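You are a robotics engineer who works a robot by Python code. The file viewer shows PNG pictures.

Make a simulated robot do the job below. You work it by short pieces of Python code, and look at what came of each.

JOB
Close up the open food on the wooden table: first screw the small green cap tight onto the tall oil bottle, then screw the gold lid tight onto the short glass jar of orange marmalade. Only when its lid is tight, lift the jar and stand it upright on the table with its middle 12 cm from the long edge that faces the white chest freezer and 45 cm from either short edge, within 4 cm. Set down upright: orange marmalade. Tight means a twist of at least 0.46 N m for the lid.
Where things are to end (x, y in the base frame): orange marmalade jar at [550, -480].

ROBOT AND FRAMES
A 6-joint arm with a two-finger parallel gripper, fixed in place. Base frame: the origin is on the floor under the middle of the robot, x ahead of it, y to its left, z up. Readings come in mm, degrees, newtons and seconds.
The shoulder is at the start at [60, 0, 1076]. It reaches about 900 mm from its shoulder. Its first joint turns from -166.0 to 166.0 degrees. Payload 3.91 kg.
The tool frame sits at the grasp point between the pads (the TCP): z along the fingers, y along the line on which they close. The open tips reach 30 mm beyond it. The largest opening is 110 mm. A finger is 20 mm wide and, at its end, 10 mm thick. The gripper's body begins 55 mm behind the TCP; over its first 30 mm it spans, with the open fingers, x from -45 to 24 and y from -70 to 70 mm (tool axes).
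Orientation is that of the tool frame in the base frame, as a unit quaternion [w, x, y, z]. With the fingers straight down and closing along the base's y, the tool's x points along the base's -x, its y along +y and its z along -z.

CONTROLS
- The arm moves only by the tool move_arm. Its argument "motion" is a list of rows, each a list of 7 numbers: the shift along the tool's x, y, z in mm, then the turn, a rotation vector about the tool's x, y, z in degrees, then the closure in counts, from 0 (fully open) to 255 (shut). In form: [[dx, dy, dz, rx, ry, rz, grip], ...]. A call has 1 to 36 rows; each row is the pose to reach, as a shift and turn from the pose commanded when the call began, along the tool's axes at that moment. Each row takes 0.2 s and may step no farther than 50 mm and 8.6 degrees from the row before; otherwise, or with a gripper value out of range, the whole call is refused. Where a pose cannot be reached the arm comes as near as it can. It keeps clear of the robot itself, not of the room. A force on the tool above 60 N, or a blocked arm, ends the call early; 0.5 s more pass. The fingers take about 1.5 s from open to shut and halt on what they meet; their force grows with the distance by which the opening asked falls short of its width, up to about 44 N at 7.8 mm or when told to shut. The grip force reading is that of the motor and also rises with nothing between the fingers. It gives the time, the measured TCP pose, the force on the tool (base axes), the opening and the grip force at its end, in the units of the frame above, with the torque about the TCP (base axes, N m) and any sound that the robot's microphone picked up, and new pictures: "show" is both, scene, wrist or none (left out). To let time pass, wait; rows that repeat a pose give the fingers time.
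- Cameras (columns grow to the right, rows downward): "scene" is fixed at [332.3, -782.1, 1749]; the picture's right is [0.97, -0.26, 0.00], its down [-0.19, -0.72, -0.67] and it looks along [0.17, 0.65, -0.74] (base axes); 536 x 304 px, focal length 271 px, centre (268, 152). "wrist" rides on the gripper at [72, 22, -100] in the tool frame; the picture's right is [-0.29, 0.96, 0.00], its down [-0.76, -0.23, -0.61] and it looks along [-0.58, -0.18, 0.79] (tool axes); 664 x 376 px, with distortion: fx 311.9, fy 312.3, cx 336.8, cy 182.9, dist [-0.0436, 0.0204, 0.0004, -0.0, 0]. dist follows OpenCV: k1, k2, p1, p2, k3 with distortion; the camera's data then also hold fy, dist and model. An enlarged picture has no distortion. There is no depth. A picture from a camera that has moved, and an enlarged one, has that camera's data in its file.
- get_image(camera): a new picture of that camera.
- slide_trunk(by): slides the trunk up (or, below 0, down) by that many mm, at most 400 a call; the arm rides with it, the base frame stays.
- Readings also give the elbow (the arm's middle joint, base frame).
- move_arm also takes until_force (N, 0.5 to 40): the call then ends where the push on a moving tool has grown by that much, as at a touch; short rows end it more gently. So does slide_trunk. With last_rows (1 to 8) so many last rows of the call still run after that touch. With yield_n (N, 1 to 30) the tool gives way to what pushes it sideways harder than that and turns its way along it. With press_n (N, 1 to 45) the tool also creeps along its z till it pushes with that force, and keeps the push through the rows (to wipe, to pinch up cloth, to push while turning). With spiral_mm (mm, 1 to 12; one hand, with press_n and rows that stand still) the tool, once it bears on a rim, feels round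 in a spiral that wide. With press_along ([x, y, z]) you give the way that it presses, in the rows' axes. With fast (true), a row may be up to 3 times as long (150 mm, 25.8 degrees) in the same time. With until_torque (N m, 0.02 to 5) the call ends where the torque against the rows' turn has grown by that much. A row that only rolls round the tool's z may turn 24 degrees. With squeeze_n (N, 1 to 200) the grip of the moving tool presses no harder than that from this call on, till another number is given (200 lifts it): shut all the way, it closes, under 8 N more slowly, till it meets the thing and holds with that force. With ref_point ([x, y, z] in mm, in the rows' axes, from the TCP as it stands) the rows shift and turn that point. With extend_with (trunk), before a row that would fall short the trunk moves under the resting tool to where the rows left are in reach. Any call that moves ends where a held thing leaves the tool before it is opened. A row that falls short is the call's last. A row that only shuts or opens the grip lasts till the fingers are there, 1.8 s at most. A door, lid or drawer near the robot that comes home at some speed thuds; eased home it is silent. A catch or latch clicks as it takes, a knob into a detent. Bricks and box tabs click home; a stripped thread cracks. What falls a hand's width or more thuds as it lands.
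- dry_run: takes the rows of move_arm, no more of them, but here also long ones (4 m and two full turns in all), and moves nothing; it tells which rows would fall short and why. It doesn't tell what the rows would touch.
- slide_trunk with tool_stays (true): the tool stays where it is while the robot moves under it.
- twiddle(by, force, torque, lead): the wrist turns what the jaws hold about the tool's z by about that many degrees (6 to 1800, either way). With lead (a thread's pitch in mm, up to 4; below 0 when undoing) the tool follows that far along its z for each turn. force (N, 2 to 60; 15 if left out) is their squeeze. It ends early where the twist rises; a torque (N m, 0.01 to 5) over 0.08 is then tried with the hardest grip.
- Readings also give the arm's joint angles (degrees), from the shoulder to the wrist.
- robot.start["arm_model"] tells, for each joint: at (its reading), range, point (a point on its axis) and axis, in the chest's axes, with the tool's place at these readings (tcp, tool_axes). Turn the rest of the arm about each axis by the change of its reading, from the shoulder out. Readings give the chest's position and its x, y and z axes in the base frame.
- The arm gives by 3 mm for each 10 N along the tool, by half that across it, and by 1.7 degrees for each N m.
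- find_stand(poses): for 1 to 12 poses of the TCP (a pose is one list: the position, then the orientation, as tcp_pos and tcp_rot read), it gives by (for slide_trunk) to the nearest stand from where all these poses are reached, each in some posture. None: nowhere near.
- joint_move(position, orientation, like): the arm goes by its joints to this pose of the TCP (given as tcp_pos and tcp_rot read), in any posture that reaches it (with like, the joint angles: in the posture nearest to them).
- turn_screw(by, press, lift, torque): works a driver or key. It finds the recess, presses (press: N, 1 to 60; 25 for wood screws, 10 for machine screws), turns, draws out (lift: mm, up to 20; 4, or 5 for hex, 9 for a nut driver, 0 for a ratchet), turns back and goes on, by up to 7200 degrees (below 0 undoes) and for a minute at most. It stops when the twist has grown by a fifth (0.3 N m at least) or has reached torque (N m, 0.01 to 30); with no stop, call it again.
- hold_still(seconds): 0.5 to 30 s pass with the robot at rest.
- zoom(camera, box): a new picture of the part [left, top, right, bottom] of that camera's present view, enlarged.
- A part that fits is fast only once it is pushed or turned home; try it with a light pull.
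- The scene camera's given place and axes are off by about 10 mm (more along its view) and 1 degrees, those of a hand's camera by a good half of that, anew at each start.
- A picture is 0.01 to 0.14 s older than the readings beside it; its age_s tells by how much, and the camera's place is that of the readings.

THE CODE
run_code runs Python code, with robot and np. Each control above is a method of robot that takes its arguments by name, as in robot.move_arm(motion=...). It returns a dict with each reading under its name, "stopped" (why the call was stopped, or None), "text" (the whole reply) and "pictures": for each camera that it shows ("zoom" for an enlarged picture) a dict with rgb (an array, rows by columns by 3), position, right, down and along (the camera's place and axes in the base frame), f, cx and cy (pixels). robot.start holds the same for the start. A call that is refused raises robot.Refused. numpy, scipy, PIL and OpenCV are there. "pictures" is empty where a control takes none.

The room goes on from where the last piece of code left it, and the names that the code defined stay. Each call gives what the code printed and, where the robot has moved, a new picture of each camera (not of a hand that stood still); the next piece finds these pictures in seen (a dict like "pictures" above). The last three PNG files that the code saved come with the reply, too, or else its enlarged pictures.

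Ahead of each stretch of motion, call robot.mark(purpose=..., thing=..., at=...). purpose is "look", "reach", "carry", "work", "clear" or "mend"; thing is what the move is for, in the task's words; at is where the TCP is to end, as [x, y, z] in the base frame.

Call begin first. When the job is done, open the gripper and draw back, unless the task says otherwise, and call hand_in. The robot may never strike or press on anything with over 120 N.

Request:
begin()

```text
The code runs in /workdir/runs/start0.
t: 0.0
tcp_pos: [398.0, -3.0, 1263.8]
tcp_rot: [0.0, 0.0, 1.0, 0.0]
contact_force: [0.4, 0.3, 0.6]
moment: [-0.04, -0.05, 0.0]
width: 109.8
gripper_force: 0.0
joint angles: [0.6, 4.9, 0.0, 75.2, 0.0, 99.8, -0.6]
elbow: [59.9, -3.6, 1441.7]
trunk travel left (down, up): [-516.0, 74.0]
chest position: [0.7, 1.5, 1075.6]
chest axes: [[1.0, 0.0, -0.0002], [0.0, 1.0, -0.0004], [0.0002, 0.0004, 1.0]]
at 0 s; pictures: scene, wrist
```

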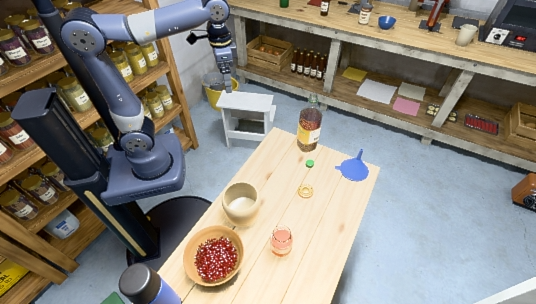

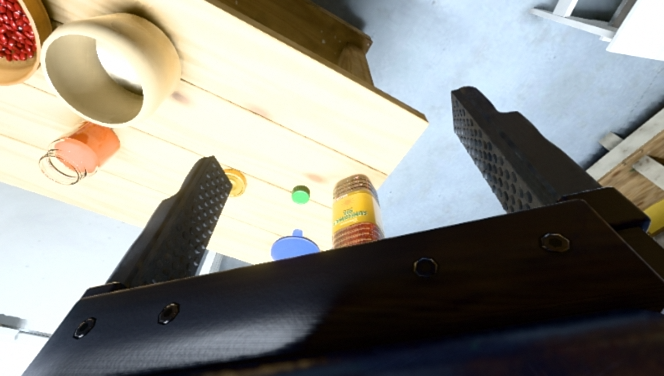

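```python
from PIL import Image
import cv2
print(robot.start.keys())
print(robot.start['arm_model'])
for k,p in robot.start['pictures'].items():
    print(k,{a:b for a,b in p.items() if a!='rgb'})
S0=robot.start['pictures']['scene']; W0=robot.start['pictures']['wrist']
z1=robot.zoom(camera='scene',box=[270,85,380,205])
print(z1['text'])
print({a:b for a,b in z1['pictures']['zoom'].items() if a!='rgb'}, z1['pictures']['zoom']['rgb'].shape)
z2=robot.zoom(camera='scene',box=[240,175,330,265])
z3=robot.zoom(camera='scene',box=[100,80,536,304])
```

```text
dict_keys(['stopped', 'text', 't', 'tcp_pos', 'tcp_rot', 'contact_force', 'moment', 'width', 'gripper_force', 'joint angles', 'elbow', 'trunk travel left (down, up)', 'chest position', 'chest axes', 'pictures', 'arm_model'])
{'at': [0.63, 4.91, 0.0, 75.24, 0.0, 99.85, -0.63], 'range': [[-164.0, 164.0], [-84.0, 118.0], [0.0, 0.0], [2.0, 152.0], [-164.0, 164.0], [-115.0, 115.0], [-172.0, 172.0]], 'point': [[59.8, -0.4, -165.5], [59.7, -0.5, 0.2], [69.1, -0.6, 109.0], [60.9, -0.6, 365.4], [172.0, -1.9, 354.3], [397.1, -4.4, 393.4], [397.1, -4.3, 323.4]], 'axis': [[0.0002, 0.0004, -1.0], [0.011, 0.9999, 0.0004], [0.0, 0.0, 0.0], [0.011, 0.9999, 0.0004], [0.9852, -0.011, 0.1712], [0.0111, 0.9999, 0.0004], [0.0002, 0.0004, -1.0]], 'slides': [False, False, False, False, False, False, False], 'tcp': [397.1, -4.3, 188.4], 'tool_axes': [[-1.0, 0.0, -0.0002], [0.0, 1.0, 0.0004], [0.0002, 0.0004, -1.0]]}
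scene {'position': array([ 332.3, -782.1, 1749. ]), 'right': array([ 0.9666, -0.2563,  0.    ]), 'down': array([-0.1901, -0.7171, -0.6706]), 'along': array([ 0.1719,  0.6482, -0.7418]), 'f': 270.9, 'cx': 268.0, 'cy': 152.0, 'age_s': 0.127}
wrist {'position': array([ 326.4,   18.2, 1363. ]), 'right': array([ 2.885e-01,  9.575e-01, -6.000e-04]), 'down': array([ 0.7599, -0.2285,  0.6085]), 'along': array([ 0.5825, -0.1761, -0.7935]), 'f': 311.9, 'cx': 336.8, 'cy': 182.9, 'fy': 312.3, 'dist': array([-0.0436,  0.0204,  0.0004, -0.    ,  0.    ]), 'model': 'radial', 'age_s': 0.106}
2.53 times; it has an f, cx and cy of its own
{'position': array([ 332.3, -782.1, 1749. ]), 'right': array([ 0.9666, -0.2563,  0.    ]), 'down': array([-0.1901, -0.7171, -0.6706]), 'along': array([ 0.1719,  0.6482, -0.7418]), 'f': 686.4, 'cx': 123.6, 'cy': 169.7, 'age_s': 0.127} (304, 536, 3)
at 0 s; pictures: 002_zoom.png, 003_zoom.png, 004_zoom.png
```

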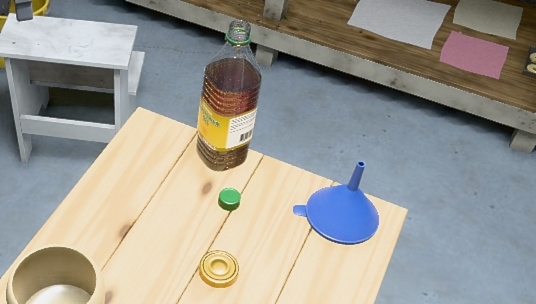

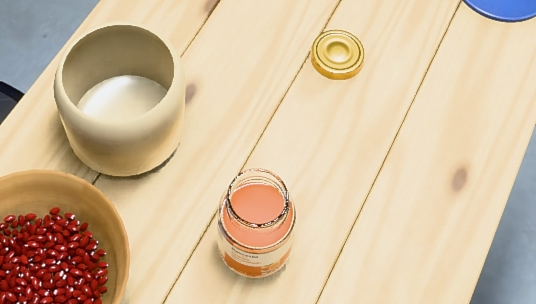

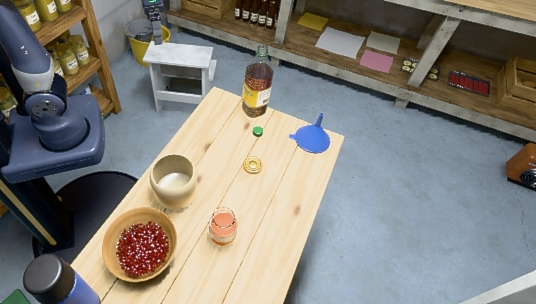

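```python
def zm(cam,cx,cy,w):
    H=304/536 if cam=='scene' else 376/664
    r=robot.zoom(camera=cam,box=[cx-w/2,cy-w*H/2,cx+w/2,cy+w*H/2])
    return r['pictures']['zoom']
def ray(p,u,v):
    if 'dist' in p and p.get('dist') is not None:
        K=np.array([[p['f'],0,p['cx']],[0,p.get('fy',p['f']),p['cy']],[0,0,1]])
        x,y=cv2.undistortPoints(np.array([[[u,v]]],float),K,np.array(p['dist'],float))[0,0]
    else:
        x=(u-p['cx'])/p['f']; y=(v-p['cy'])/p.get('fy',p['f'])
    d=np.array(p['along'])+x*np.array(p['right'])+y*np.array(p['down'])
    return np.array(p['position'],float), d/np.linalg.norm(d)
def onz(p,u,v,z):
    o,d=ray(p,u,v); return o+d*(z-o[2])/d[2]
def tri(*obs):
    A=np.zeros((3,3));b=np.zeros(3);R=[]
    for p,u,v in obs:
        o,d=ray(p,u,v);M=np.eye(3)-np.outer(d,d);A+=M;b+=M@o;R.append((o,d))
    X=np.linalg.solve(A,b)
    return X,[round(float(np.linalg.norm(np.cross(X-o,d))),1) for o,d in R]
def proj(p,X):
    X=np.atleast_2d(X)-np.array(p['position'])
    z=X@p['along'];x=X@p['right']/z;y=X@p['down']/z
    if p.get('dist') is not None:
        k1,k2,p1,p2,k3=p['dist'];r2=x*x+y*y;s=1+k1*r2+k2*r2**2+k3*r2**3
        x,y=x*s+2*p1*x*y+p2*(r2+2*x*x),y*s+p1*(r2+2*y*y)+2*p2*x*y
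    return np.stack([p['cx']+p['f']*x,p['cy']+p.get('fy',p['f'])*y],-1)
def sv(name,*ps,s=1.5,cols=2):
    ims=[Image.fromarray(p['rgb'] if isinstance(p,dict) else p) for p in ps]
    ims=[i.resize((int(i.width*s),int(i.height*s)),Image.LANCZOS) for i in ims]
    w=max(i.width for i in ims);h=max(i.height for i in ims)
    cols=min(cols,len(ims));rows=(len(ims)+cols-1)//cols
    o=Image.new('RGB',(w*cols,h*rows))
    for k,i in enumerate(ims):o.paste(i,((k%cols)*w,(k//cols)*h))
    o.save(name)
np.set_printoptions(precision=2,suppress=True)
sA=zm('scene',308,177,89)
sB=zm('scene',311,122,120)
sC=zm('scene',281,241,89)
sD=zm('scene',314,103,89)
wA=zm('wrist',270,190,130)
wC=zm('wrist',82,155,150)
wB=zm('wrist',370,180,250)
sv('a.png',sA,sB,sC,sD,s=1.5)
sv('b.png',wA,wC,wB,s=1)
```

```text
at 0 s; pictures: a.png, b.png
```

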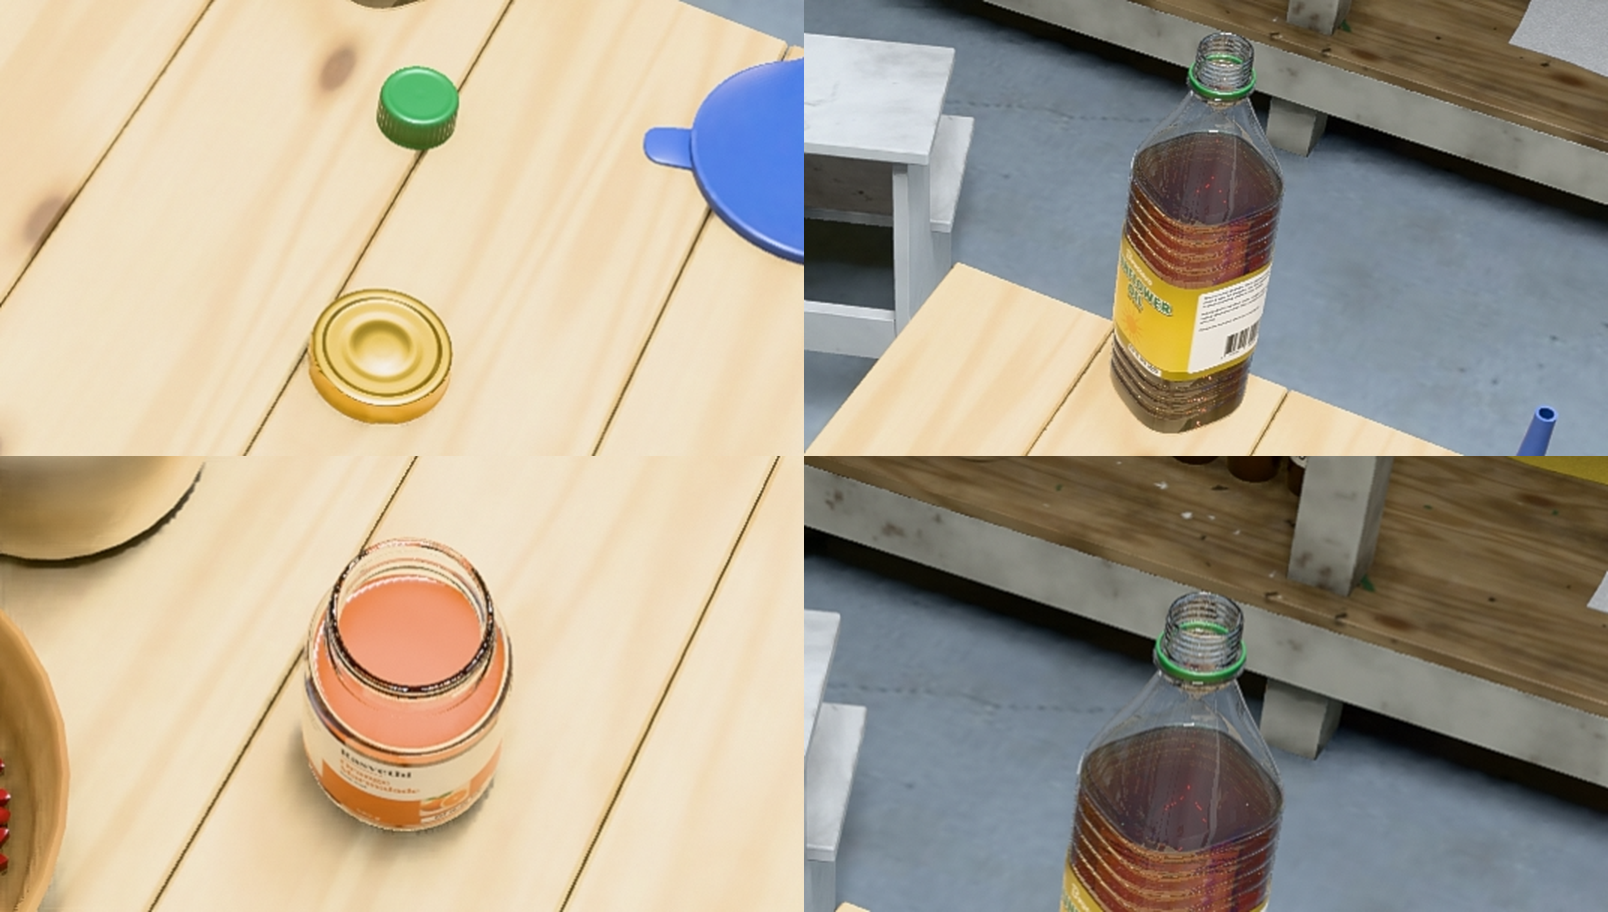

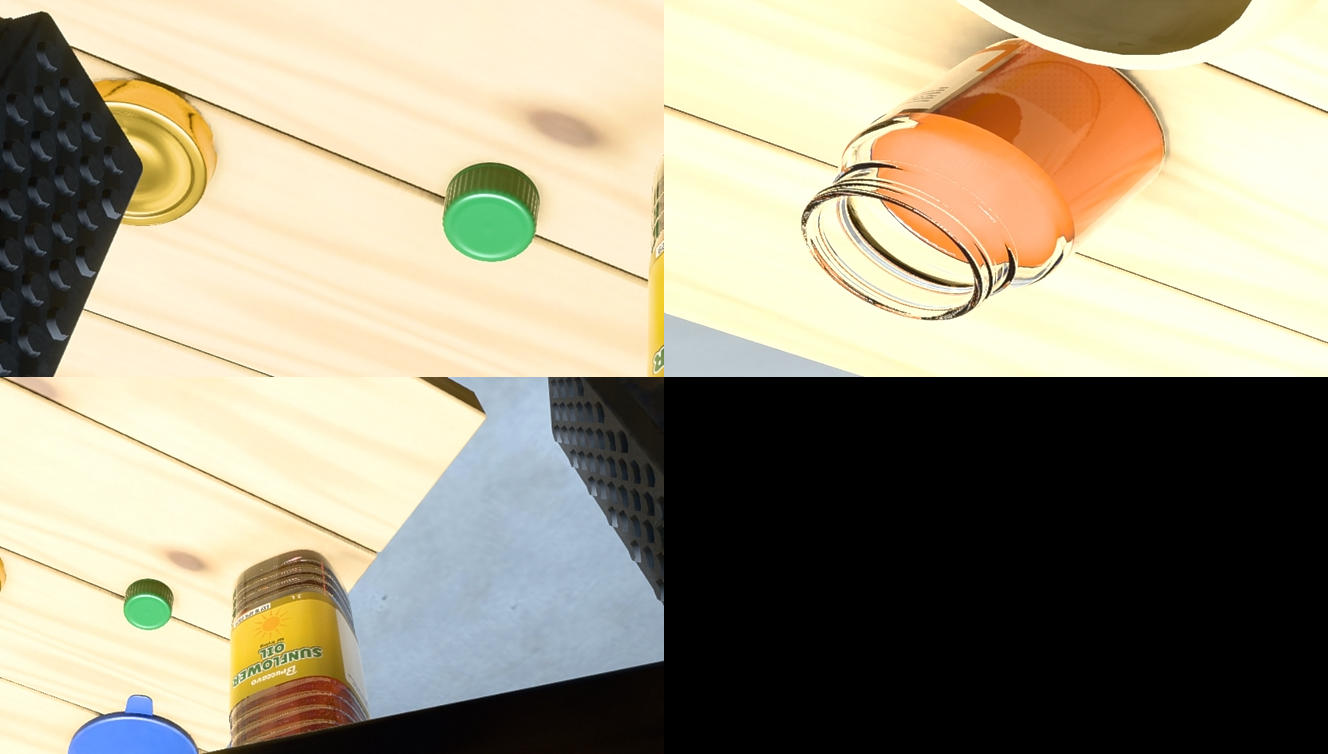

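```python
print('cap top',tri((sA,418/1.5,96/1.5),(wA,490,227)))
print('lid top',tri((sA,382/1.5,346/1.5),(wA,142,163)))
print('knot',tri((sA,337/1.5,68/1.5),(wA,563,128)))
print('corner',tri((sB,(958-804)/1.5,263/1.5),(wB,486,416-376)))
print('plank end',tri((sB,(1113-804)/1.5,325/1.5),(wB,377,553-376)))
print('jar mouth',tri((sC,413/1.5,(617-456)/1.5),(wC,893-664,254)))
for z in (800,820,840):
    print(z,[onz(S0,u,v,z) for u,v in [(274,128),(380,167),(333,300),(160,270)]])
for p in (sA,wA,sC,wC): print(p['f'],p['cx'],p['cy'])
```

```text
cap top (array([ 669.32, -154.74,  918.53]), [2.3, 2.3])
lid top (array([ 611.27, -269.11,  909.16]), [2.2, 2.2])
knot (array([ 645.26, -118.5 ,  903.27]), [2.9, 2.9])
corner (array([591.96,  94.96, 904.88]), [1.7, 1.7])
plank end (array([674.85,  10.56, 905.26]), [1.4, 1.4])
jar mouth (array([ 459.96, -448.52,  995.44]), [4.4, 4.4])
800 [array([624.56, 199.81, 800.  ]), array([1015.79, -169.85,  800.  ]), array([ 589.19, -615.17,  800.  ]), array([  60.37, -380.05,  800.  ])]
820 [array([618.4 , 179.12, 820.  ]), array([1001.38, -182.75,  820.  ]), array([ 583.77, -618.68,  820.  ]), array([  66.1 , -388.52,  820.  ])]
840 [array([612.24, 158.42, 840.  ]), array([ 986.98, -195.66,  840.  ]), array([ 578.36, -622.2 ,  840.  ]), array([  71.83, -396.99,  840.  ])]
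1631.7 27.1 1.4
1580.2 672.8 152.1
1631.7 189.7 -384.0
1331.8 1441.6 310.8
at 0 s; pictures: none, as the robot has not moved
```

```python
sG=zm('scene',218,48,190)
sG2=zm('scene',225,72,95)
sv('a.png',sG,sG2,s=2,cols=1)
for z in (1130,1150,1170,1190): print(z,onz(sD,(1205-804)/1.5,(611-456)/1.5,z))
for uv in [(1112,385),(1165,433),(1200,430),(1245,402)]: print('base',onz(sB,(uv[0]-804)/1.5,uv[1]/1.5,905))
for uv in [(236,578),(290,550),(315,551),(348,590)]: print('baseW',onz(wB,uv[0],uv[1]-376,905))
sv('b.png',sB,wB,s=2,cols=1)
```

```text
Traceback (most recent call last):
  File "code4", line 2, in <module>
    sG=zm('scene',218,48,190)
  File "code2", line 4, in zm
    r=robot.zoom(camera=cam,box=[cx-w/2,cy-w*H/2,cx+w/2,cy+w*H/2])
Refused: -5.880597014925371 is not a number from 0 to 304
at 0 s; pictures: none, as the robot has not moved
```

```python
def zm(cam,cx,cy,w):
    W_,H_=(536,304) if cam=='scene' else (664,376)
    h=w*H_/W_
    cx=min(max(cx,w/2),W_-w/2);cy=min(max(cy,h/2),H_-h/2)
    r=robot.zoom(camera=cam,box=[max(0,float(cx-w/2)),max(0,float(cy-h/2)),min(W_,float(cx+w/2)),min(H_,float(cy+h/2))])
    return r['pictures']['zoom']
sG=zm('scene',218,48,190)
sG2=zm('scene',225,72,95)
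sv('a.png',sG,sG2,s=2,cols=1)
for z in (1130,1150,1170,1190): print(z,onz(sD,(1205-804)/1.5,(611-456)/1.5,z))
for uv in [(1112,385),(1165,433),(1200,430),(1245,402)]: print('base',onz(sB,(uv[0]-804)/1.5,uv[1]/1.5,905))
for uv in [(236,578),(290,550),(315,551),(348,590)]: print('baseW',onz(wB,uv[0],uv[1]-376,905))
sv('b.png',sB,wB,s=2,cols=1)
```

```text
1130 [ 719.51   -2.96 1130.  ]
1150 [ 707.    -28.14 1150.  ]
1170 [ 694.49  -53.31 1170.  ]
1190 [ 681.98  -78.49 1190.  ]
base [657.88 -39.74 905.  ]
base [676.45 -87.48 905.  ]
base [698.52 -90.71 905.  ]
base [734.71 -75.51 905.  ]
baseW [666.26 -89.57 905.  ]
baseW [653.6  -46.75 905.  ]
baseW [659.4  -30.44 905.  ]
baseW [699.75 -16.01 905.  ]
at 0 s; pictures: a.png, b.png
```

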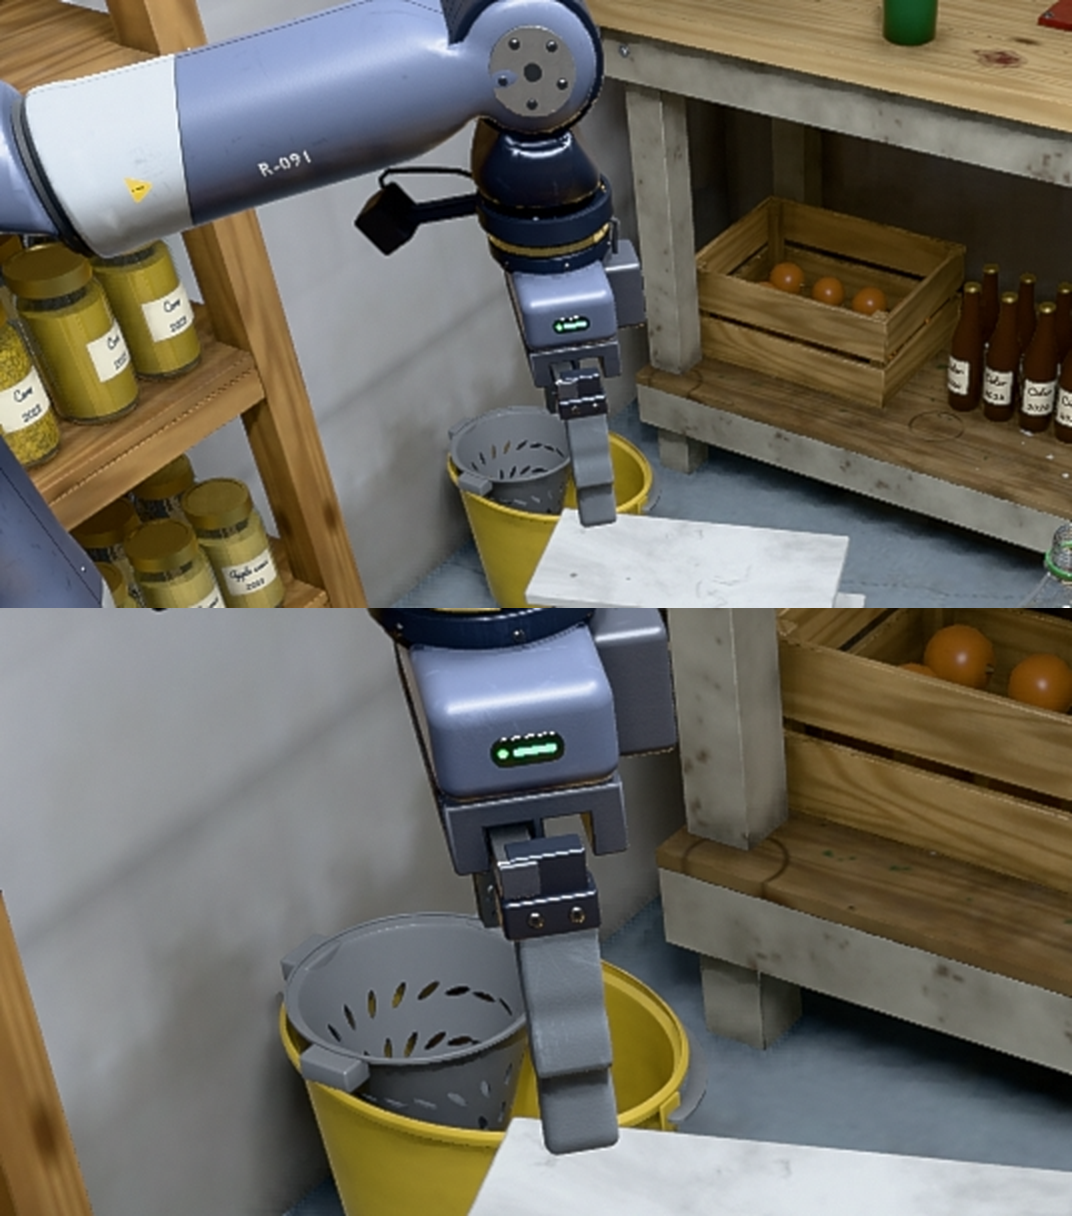

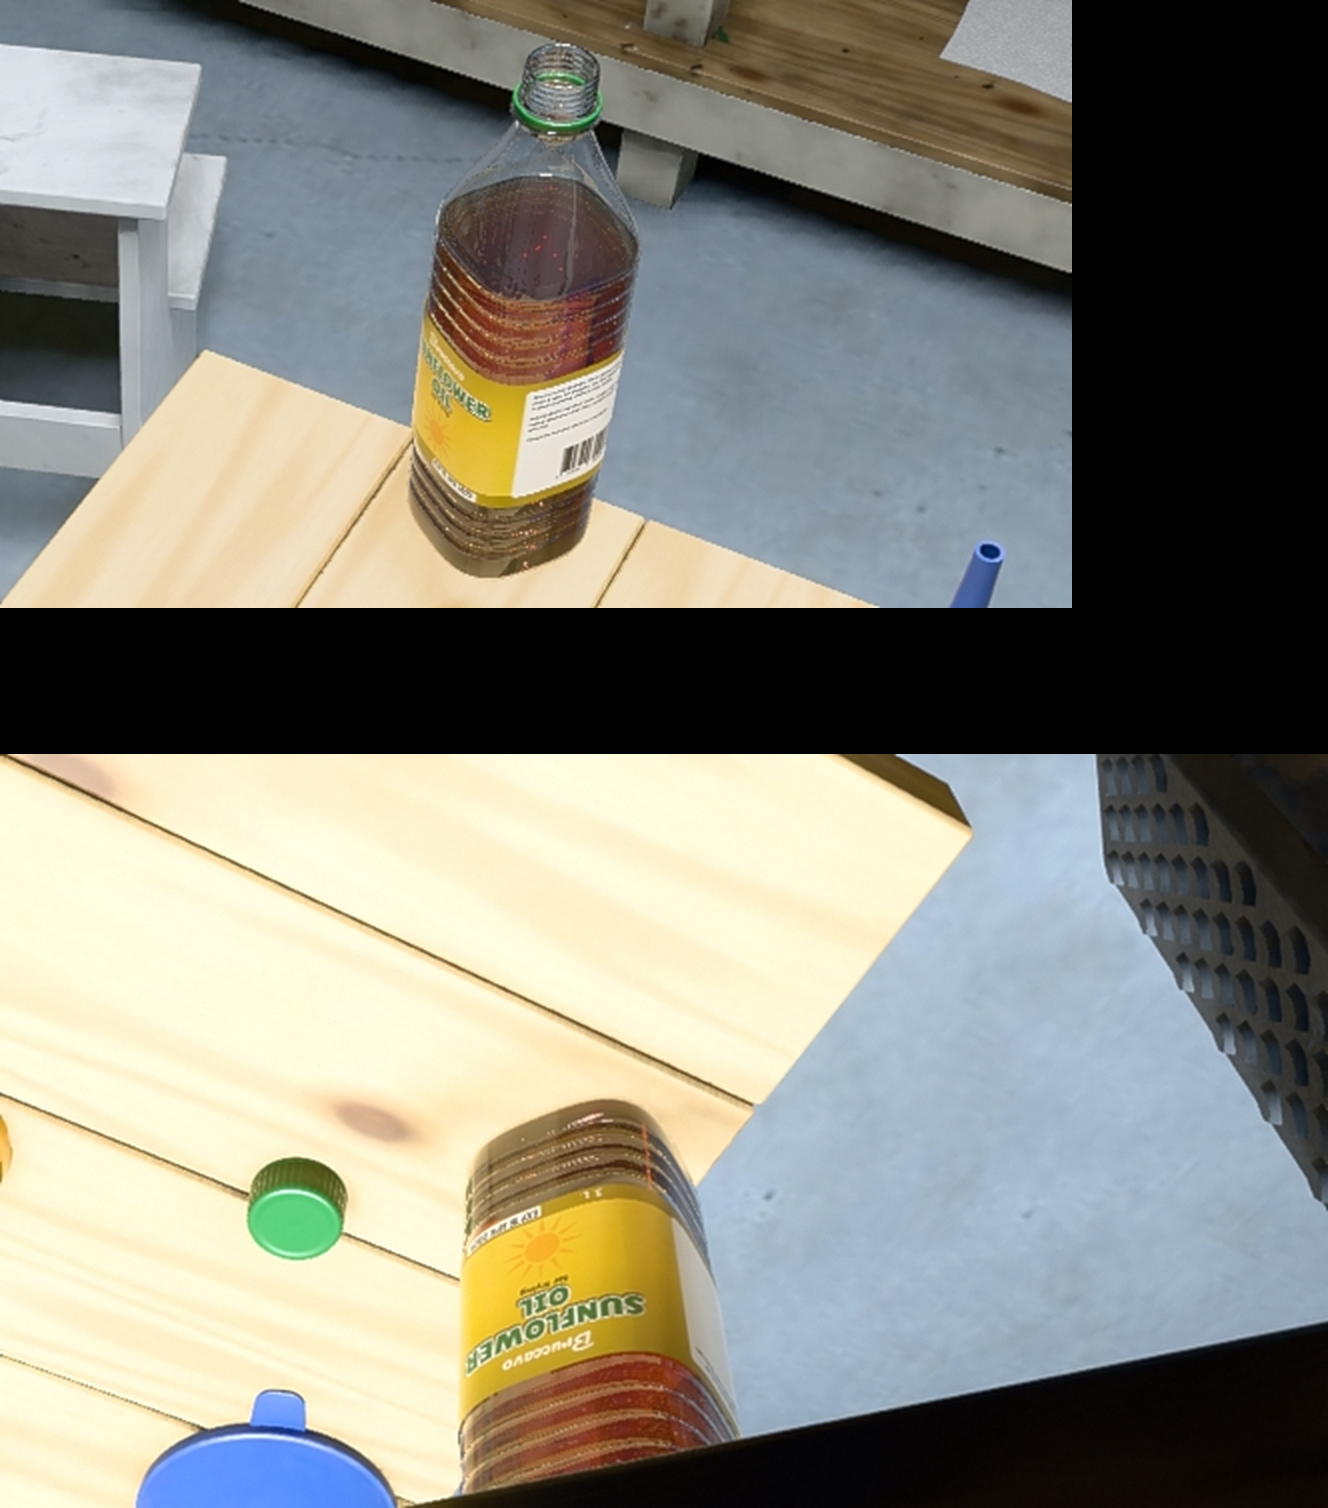

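```python
from scipy.spatial.transform import Rotation as Rot, Slerp
from scipy.interpolate import CubicSpline, PchipInterpolator
from scipy.optimize import least_squares
def q2R(q): return Rot.from_quat([q[1],q[2],q[3],q[0]])
def R2q(R):
    x,y,z,w=R.as_quat(); return [float(w),float(x),float(y),float(z)]
RD=q2R([0,0,1,0])
def Ry(yaw): return Rot.from_euler('z',yaw,degrees=True)*RD
def pose(p,yaw): return [float(a) for a in p]+R2q(Ry(yaw))
for P in ([pose([695,-54,1225],150),pose([695,-54,1185],0)],[pose([669,-155,934],90),pose([695,-54,1215],150),pose([611,-269,934],90),pose([460,-448,1020],90)]):
    print(robot.find_stand(poses=P)['text'])
last=robot.start
def g_of(w): return float(np.clip(255*(1-w/110),0,255))
def rows_from(poses,st=None):
    st=st or last
    p0=np.array(st['tcp_pos']);R0=q2R(st['tcp_rot'])
    return [[float(a) for a in np.r_[R0.inv().apply(np.array(p)-p0),(R0.inv()*R).as_rotvec(degrees=True),g]] for p,R,g in poses]
print(robot.dry_run(motion=rows_from([([590,-130,1225],Ry(55),60),([660,-170,1130],Ry(90),100),([669,-160,1010],Ry(90),100),([669,-155,934],Ry(90),100)]))['text'])
print(proj(sG,np.array([[326.4,18.2,1363],[398,-3,1263.8],[398,-3,1468],[398,-58,1234],[443,-3,1349]]))*2)
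```

```text
by: None
by: None
every row is in reach
[[417.37 260.65]
 [580.53 428.55]
 [530.9   50.26]
 [601.77 527.08]
 [645.46 277.29]]
at 0 s; pictures: scene, wrist
```

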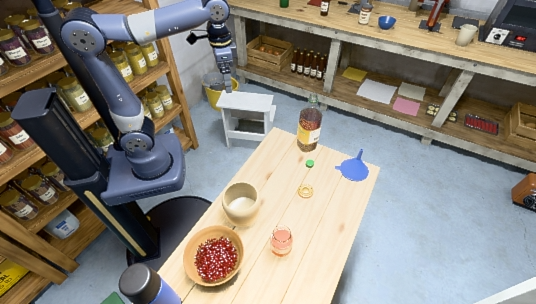

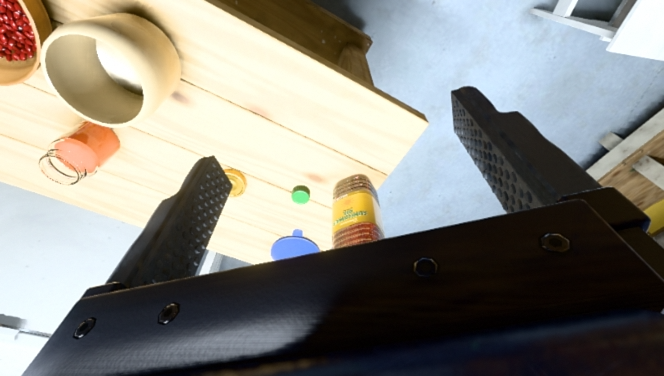

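```python
am=robot.start['arm_model']
def fk(q,trunk=0):
    p=np.array(am['tcp']);R=np.array(am['tool_axes']).T
    for i in range(6,-1,-1):
        ax=np.array(am['axis'][i])
        if np.linalg.norm(ax)==0: continue
        r=Rot.from_rotvec(ax/np.linalg.norm(ax)*(q[i]-am['at'][i]),degrees=True)
        p=r.apply(p-am['point'][i])+am['point'][i];R=r.as_matrix()@R
    return p+np.array(robot.start['chest position'])+[0,0,trunk],Rot.from_matrix(R)
def ik(p,R,trunk=0,q0=None):
    idx=[0,1,3,4,5,6];lo=[am['range'][i][0] for i in idx];hi=[am['range'][i][1] for i in idx]
    def full(x): q=np.zeros(7);q[idx]=x;return q
    def f(x):
        a,b=fk(full(x),trunk);return np.r_[a-p,5*(b.inv()*R).as_rotvec(degrees=True)]
    s=least_squares(f,q0 if q0 is not None else [5,50,40,0,90,0],bounds=(lo,hi))
    return s.x,np.linalg.norm(s.fun)
for z in (1170,1185,1195,1205,1215,1225,1235):
    print(z,ik(np.array([695,-54,z]),Ry(0),74),[robot.find_stand(poses=[pose([695,-54,z],y)])['text'] for y in (0,90,150)])
for P in [pose([669,-155,934],90),pose([611,-269,934],90),pose([460,-448,1020],90)]:
    print(robot.find_stand(poses=[P])['text'])
print(robot.dry_run(motion=rows_from([([695,-54,1210],Ry(90),60)]))['text'])
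```

```text
1170 (array([ 4.94, 59.97, 22.05, -0.02, 97.99, -4.95]), np.float64(9.845419306950705e-14)) ['by: None', 'by: None', 'by: None']
1185 (array([  4.94,  60.32,  18.82,  -0.02, 100.86,  -4.95]), np.float64(3.223093004300072e-13)) ['by: None', 'by: None', 'by: None']
1195 (array([  4.94,  60.73,  16.35,  -0.02, 102.94,  -4.95]), np.float64(4.334218290387897e-14)) ['by: None', 'by: None', 'by: None']
1205 (array([  4.94,  61.31,  13.51,  -0.03, 105.19,  -4.95]), np.float64(3.5065108707312476e-11)) ['by: None', 'by: None', 'by: None']
1215 (array([  4.94,  62.15,  10.17,  -0.03, 107.7 ,  -4.95]), np.float64(1.5990943896485484e-12)) ['by: None', 'by: None', 'by: None']
1225 (array([  4.94,  63.39,   6.  ,  -0.03, 110.62,  -4.95]), np.float64(1.457404432559387e-13)) ['by: None', 'by: None', 'by: None']
1235 (array([  4.94,  64.54,   2.  ,  -0.03, 113.36,  -4.95]), np.float64(0.9568052700139785)) ['by: None', 'by: None', 'by: None']
by: 0.0
by: 0.0
by: 0.0
would fall short: row 1 (row 1: joint 5 at its end (1 is at the shoulder); short by 35.0 mm and 10.0 degrees; the last pose is in reach with the trunk moved by 50.0 mm; with extend_with the robot looks for a place from which the rows are in reach)
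at 0 s; pictures: scene, wrist
```

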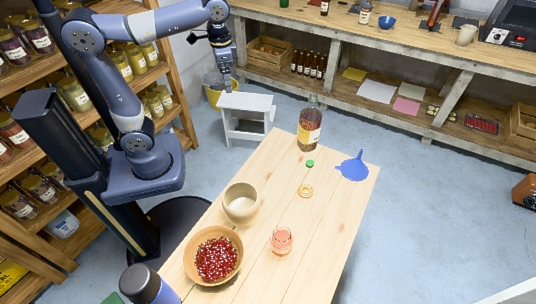

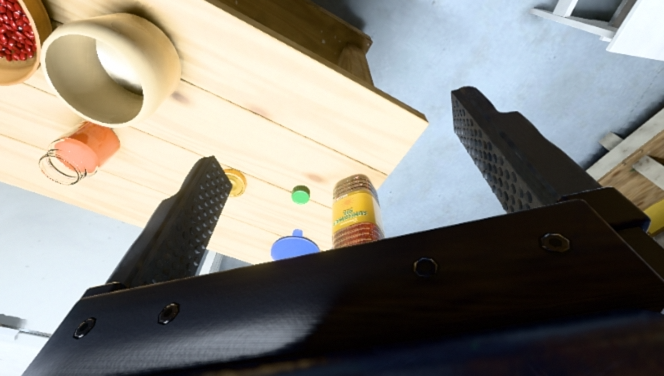

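```python
def yaw_of(st):
    x=q2R(st['tcp_rot']).apply([-1,0,0]);y=np.degrees(np.arctan2(x[1],x[0]))
    j=st['joint angles'];ref=-(j[0]+j[6])
    return y+360*round((ref-y)/360)
GRIP=0.0
def path(wps,vmax=40,wmax=8.0,n=None,ease=True):
    # wps: list of (pos,yaw,grip); smooth curve from the present pose
    P=np.array([np.r_[last['tcp_pos'],yaw_of(last),GRIP]]+[np.r_[p,y,g] for p,y,g in wps],float)
    d=np.maximum(np.linalg.norm(np.diff(P[:,:3],axis=0),axis=1)/vmax,np.abs(np.diff(P[:,3]))/wmax)+1e-3
    s=np.r_[0,np.cumsum(d)];f=PchipInterpolator(s,P)
    for N in range(n or 2,200):
        t=np.arange(N)+0.5
        v=np.minimum(1,np.minimum(t,N-t)/2.0) if ease else np.ones(N)
        u=np.r_[0,np.cumsum(v)]/v.sum()*s[-1]
        Q=f(u)
        if np.linalg.norm(np.diff(Q[:,:3],axis=0),axis=1).max()<=vmax and np.abs(np.diff(Q[:,3])).max()<=wmax: break
    return [(q[:3],Ry(q[3]),float(np.clip(q[4],0,255))) for q in Q[1:]]
def rep(r):
    R=q2R(r['tcp_rot']);z=R.apply([0,0,1])
    print(r['text']);print('yaw %.1f'%yaw_of(r),'tilt',np.degrees(z[:2]),'stopped',r['stopped'])
def go(wps,vmax=40,wmax=8.0,n=None,ease=True,**kw):
    global last,GRIP
    rows=rows_from(path(wps,vmax,wmax,n,ease))
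    r=robot.move_arm(motion=rows,**kw);last=r;GRIP=rows[-1][6];print(len(rows),'rows');rep(r);return r
def tiles(cam,nx=4):
    # mosaic of zooms -> one big undistorted picture
    W_,H_=(536,304) if cam=='scene' else (664,376)
    base=robot.get_image(camera=cam)['pictures'][cam]
    F=base['f']*nx;CX=base['cx']*nx;CY=base['cy']*nx
    out=np.zeros((H_*nx,W_*nx,3),np.uint8)
    m=nx+1
    for i in range(m):
        for j in range(m):
            z=zm(cam,W_/nx/2+i*(W_-W_/nx)/(m-1),H_/nx/2+j*(H_-H_/nx)/(m-1),W_/nx)
            s=F/z['f'];M=np.array([[s,0,CX-s*z['cx']+(s-1)*.5],[0,s,CY-s*z['cy']+(s-1)*.5]])
            w=cv2.warpAffine(z['rgb'],M,(W_*nx,H_*nx),flags=cv2.INTER_CUBIC)
            k=cv2.warpAffine(np.ones((H_,W_),np.uint8),M,(W_*nx,H_*nx),flags=cv2.INTER_NEAREST)
            k=cv2.erode(k,np.ones((7,7),np.uint8))>0;out[k]=w[k]
    return dict(rgb=out,position=base['position'],right=base['right'],down=base['down'],along=base['along'],f=F,cx=CX,cy=CY,st={k:last[k] for k in('tcp_pos','tcp_rot','width')})
T0=tiles('wrist',3); TS0=tiles('scene',4)
robot.mark(purpose='reach',thing='small green cap',at=[669,-155,934])
r=go([([615,-165,1130],68,g_of(72))],vmax=45)
T1=tiles('wrist',3)
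sv('a.png',T0,s=1);sv('b.png',T1,s=1)
```

```text
11 rows
t: 3.2
tcp_pos: [614.4, -165.2, 1130.9]
tcp_rot: [-0.002, -0.559, 0.829, 0.001]
contact_force: [0.3, -0.4, -0.7]
moment: [0.0, -0.02, -0.01]
width: 72.8
gripper_force: 0.0
joint angles: [16.6, 46.0, 0.0, 41.4, -0.1, 92.7, -84.6]
elbow: [292.7, -69.1, 1349.7]
joints allow a turn about the tool's z of: [250.0, -80.0]
trunk travel left (down, up): [-516.0, 74.0]
chest position: [0.7, 0.2, 1075.1]
chest axes: [[1.0, 0.0, -0.001], [0.0, 1.0, -0.0001], [0.001, 0.0001, 1.0]]
yaw 68.0 tilt [-0.25 -0.03] stopped None
at 3 s; pictures: scene, wrist, a.png, b.png
```

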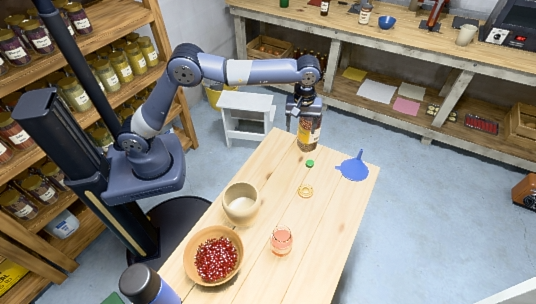

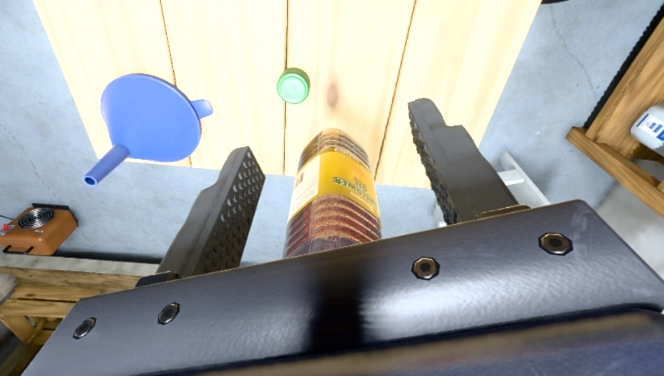

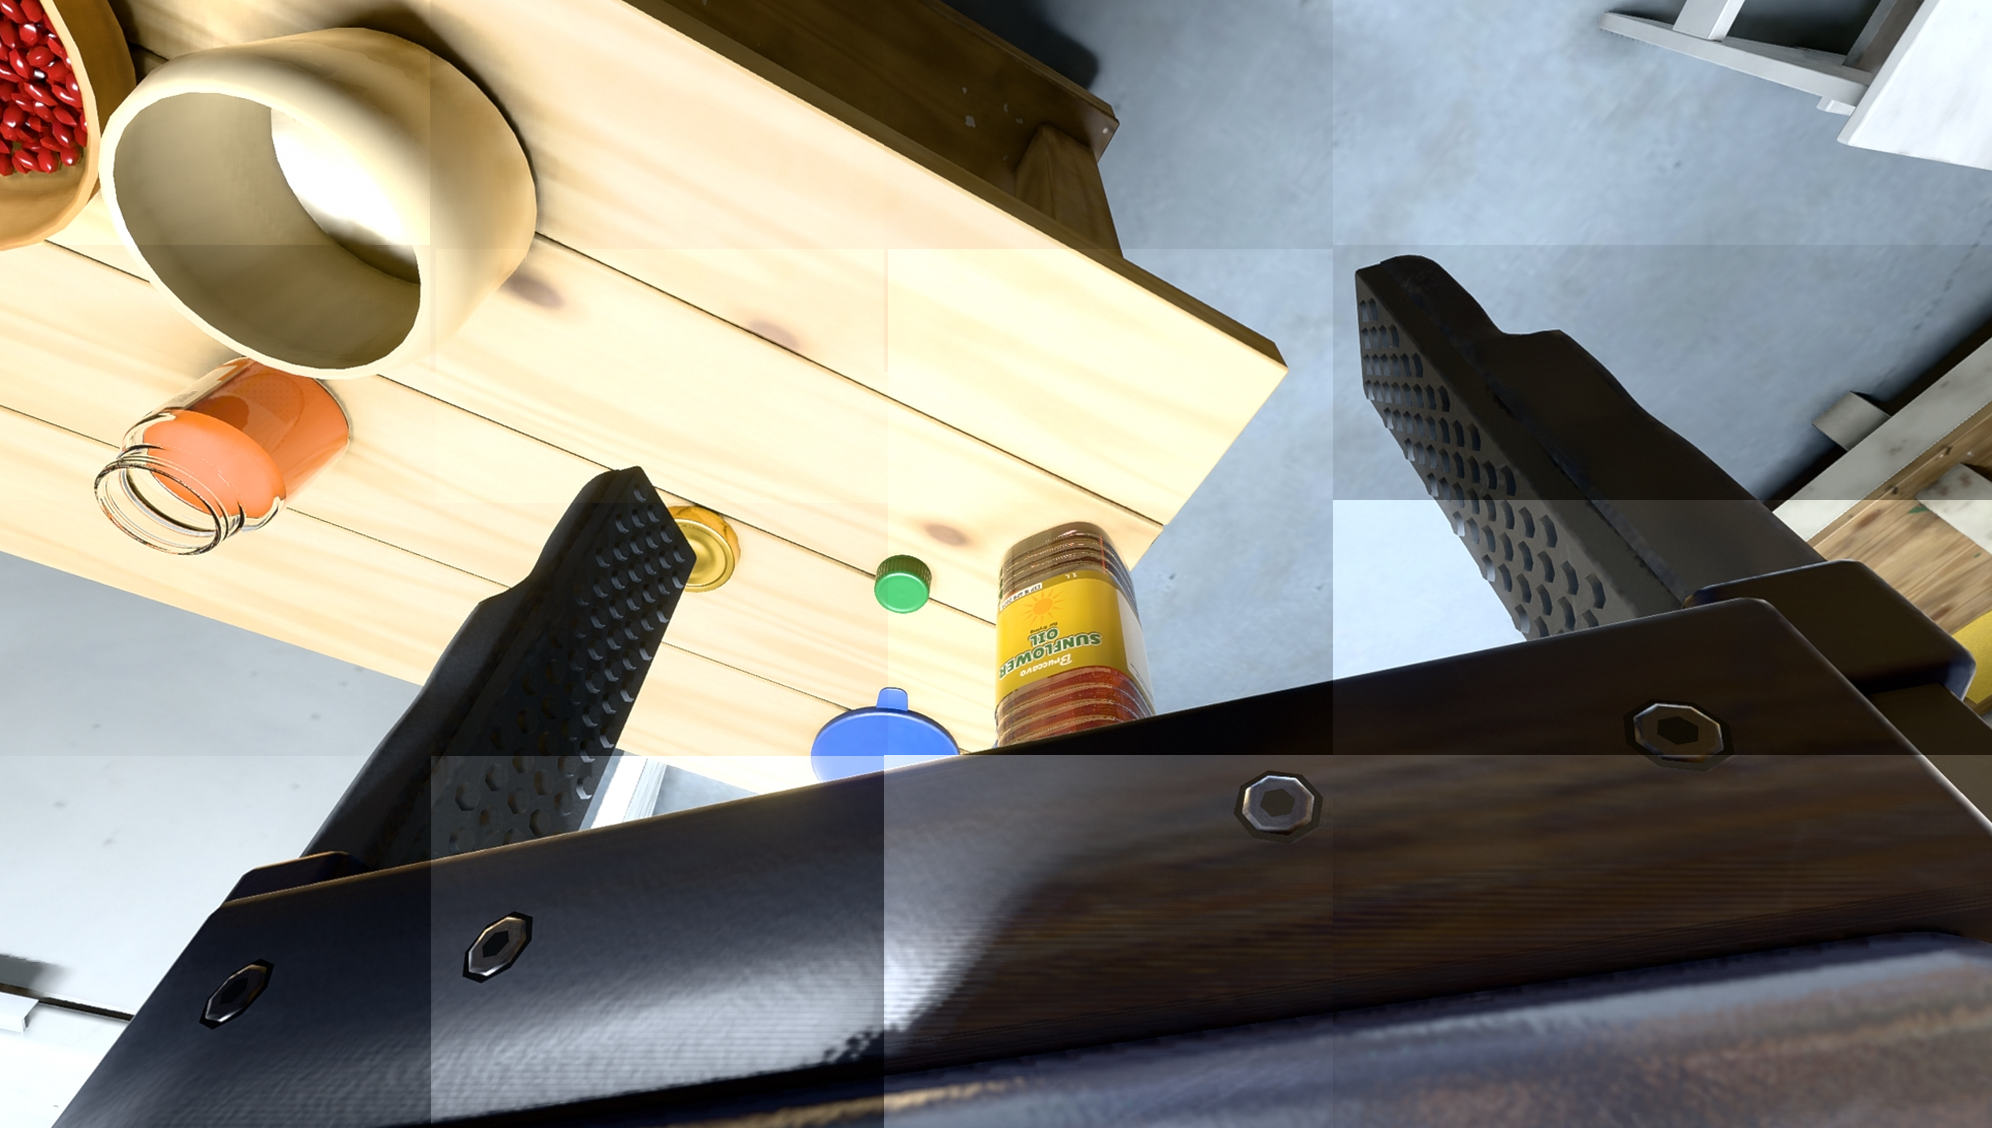

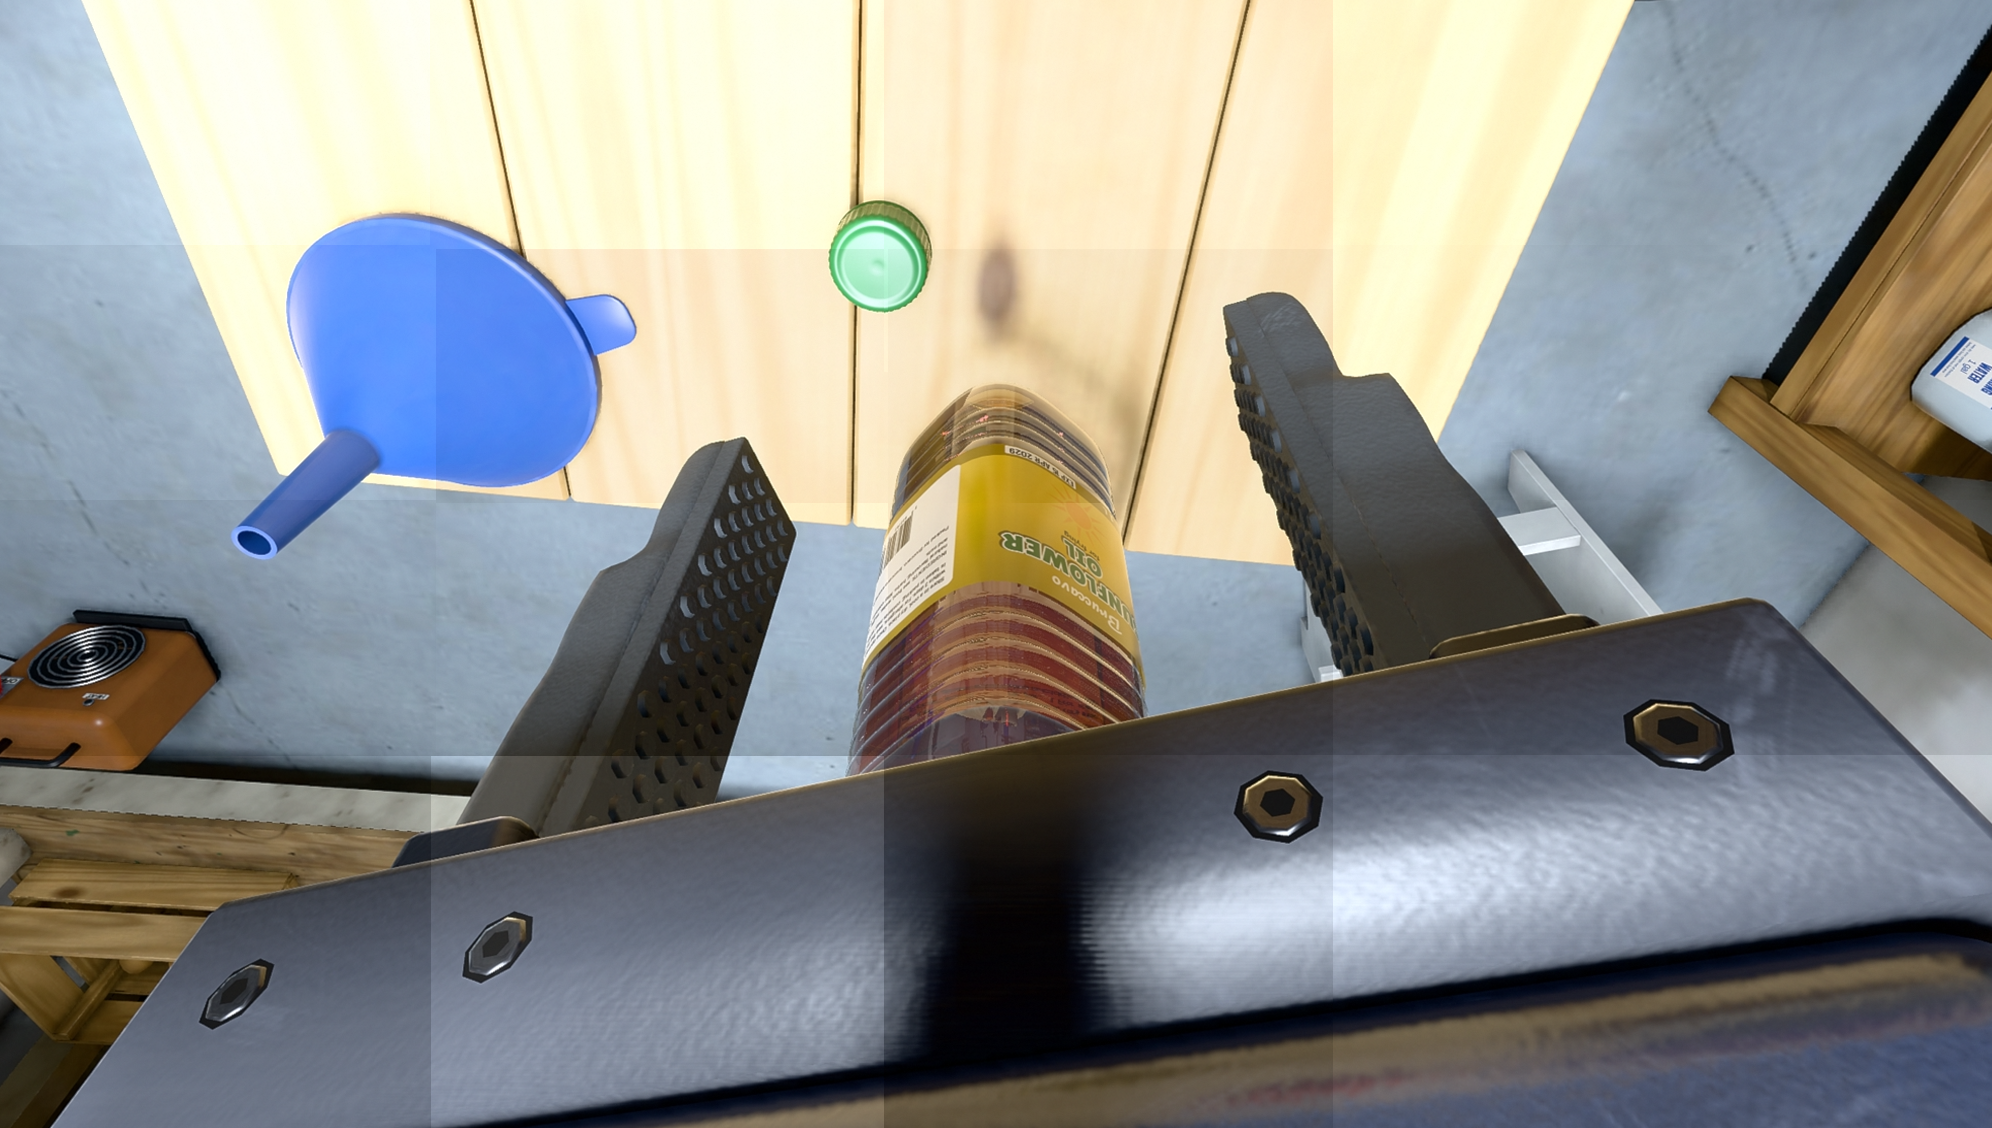

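```python
def toolpt(T,x):
    return np.array(T['st']['tcp_pos'])+q2R(T['st']['tcp_rot']).apply(x)
for T in (T0,T1):
    w=T['st']['width']/2
    print(proj(T,toolpt(T,np.array([[10,-w,30],[-10,-w,30],[10,w,30],[-10,w,30]]))))
    R=q2R(T['st']['tcp_rot'])
    print(R.inv().apply(T['position']-np.array(T['st']['tcp_pos'])),np.round(R.inv().apply(np.array([T['right'],T['down'],T['along']])),4).tolist())
print('cap',tri((T0,902,592),(T1,878,265)))
print('knot',tri((T0,945,533),(T1,997,280)))
print('plank',tri((T0,1163,525),(T1,1123,550)))
print('tab',tri((T0,893,688),(T1,632,316)))
print('bottle corner',onz(T1,1000,384,903))
TS1=tiles('scene',4)
def crop(T,x,y,w,h,s=1):
    im=T['rgb'][y:y+h,x:x+w];return cv2.resize(im,None,fx=s,fy=s,interpolation=cv2.INTER_CUBIC)
sv('a.png',crop(TS0,800,300,800,800),s=2);sv('b.png',crop(TS1,1000,180,500,500),s=2)
```

```text
[[ 671.28  459.82]
 [ 728.48  553.16]
 [1364.41  269.63]
 [1373.25  390.86]]
[ 71.6  21.2 -99.2] [[-0.2885, 0.9575, 0.0006], [-0.7599, -0.2285, -0.6085], [-0.5825, -0.1761, 0.7935]]
[[ 771.84  441.82]
 [ 823.04  538.45]
 [1230.29  316.6 ]
 [1249.74  431.63]]
[ 72.5   22.28 -98.05] [[-0.2896, 0.9572, 0.0018], [-0.76, -0.2288, -0.6082], [-0.5818, -0.1776, 0.7937]]
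cap (array([ 678.05, -159.77,  904.08]), [1.2, 1.2])
knot (array([ 653.68, -123.45,  885.72]), [0.9, 0.9])
plank (array([688.29,  10.75, 886.65]), [2.2, 2.2])
tab (array([ 767.34, -201.7 ,  894.45]), [1.1, 1.1])
bottle corner [675.42 -95.18 903.  ]
at 3 s; pictures: a.png, b.png
```

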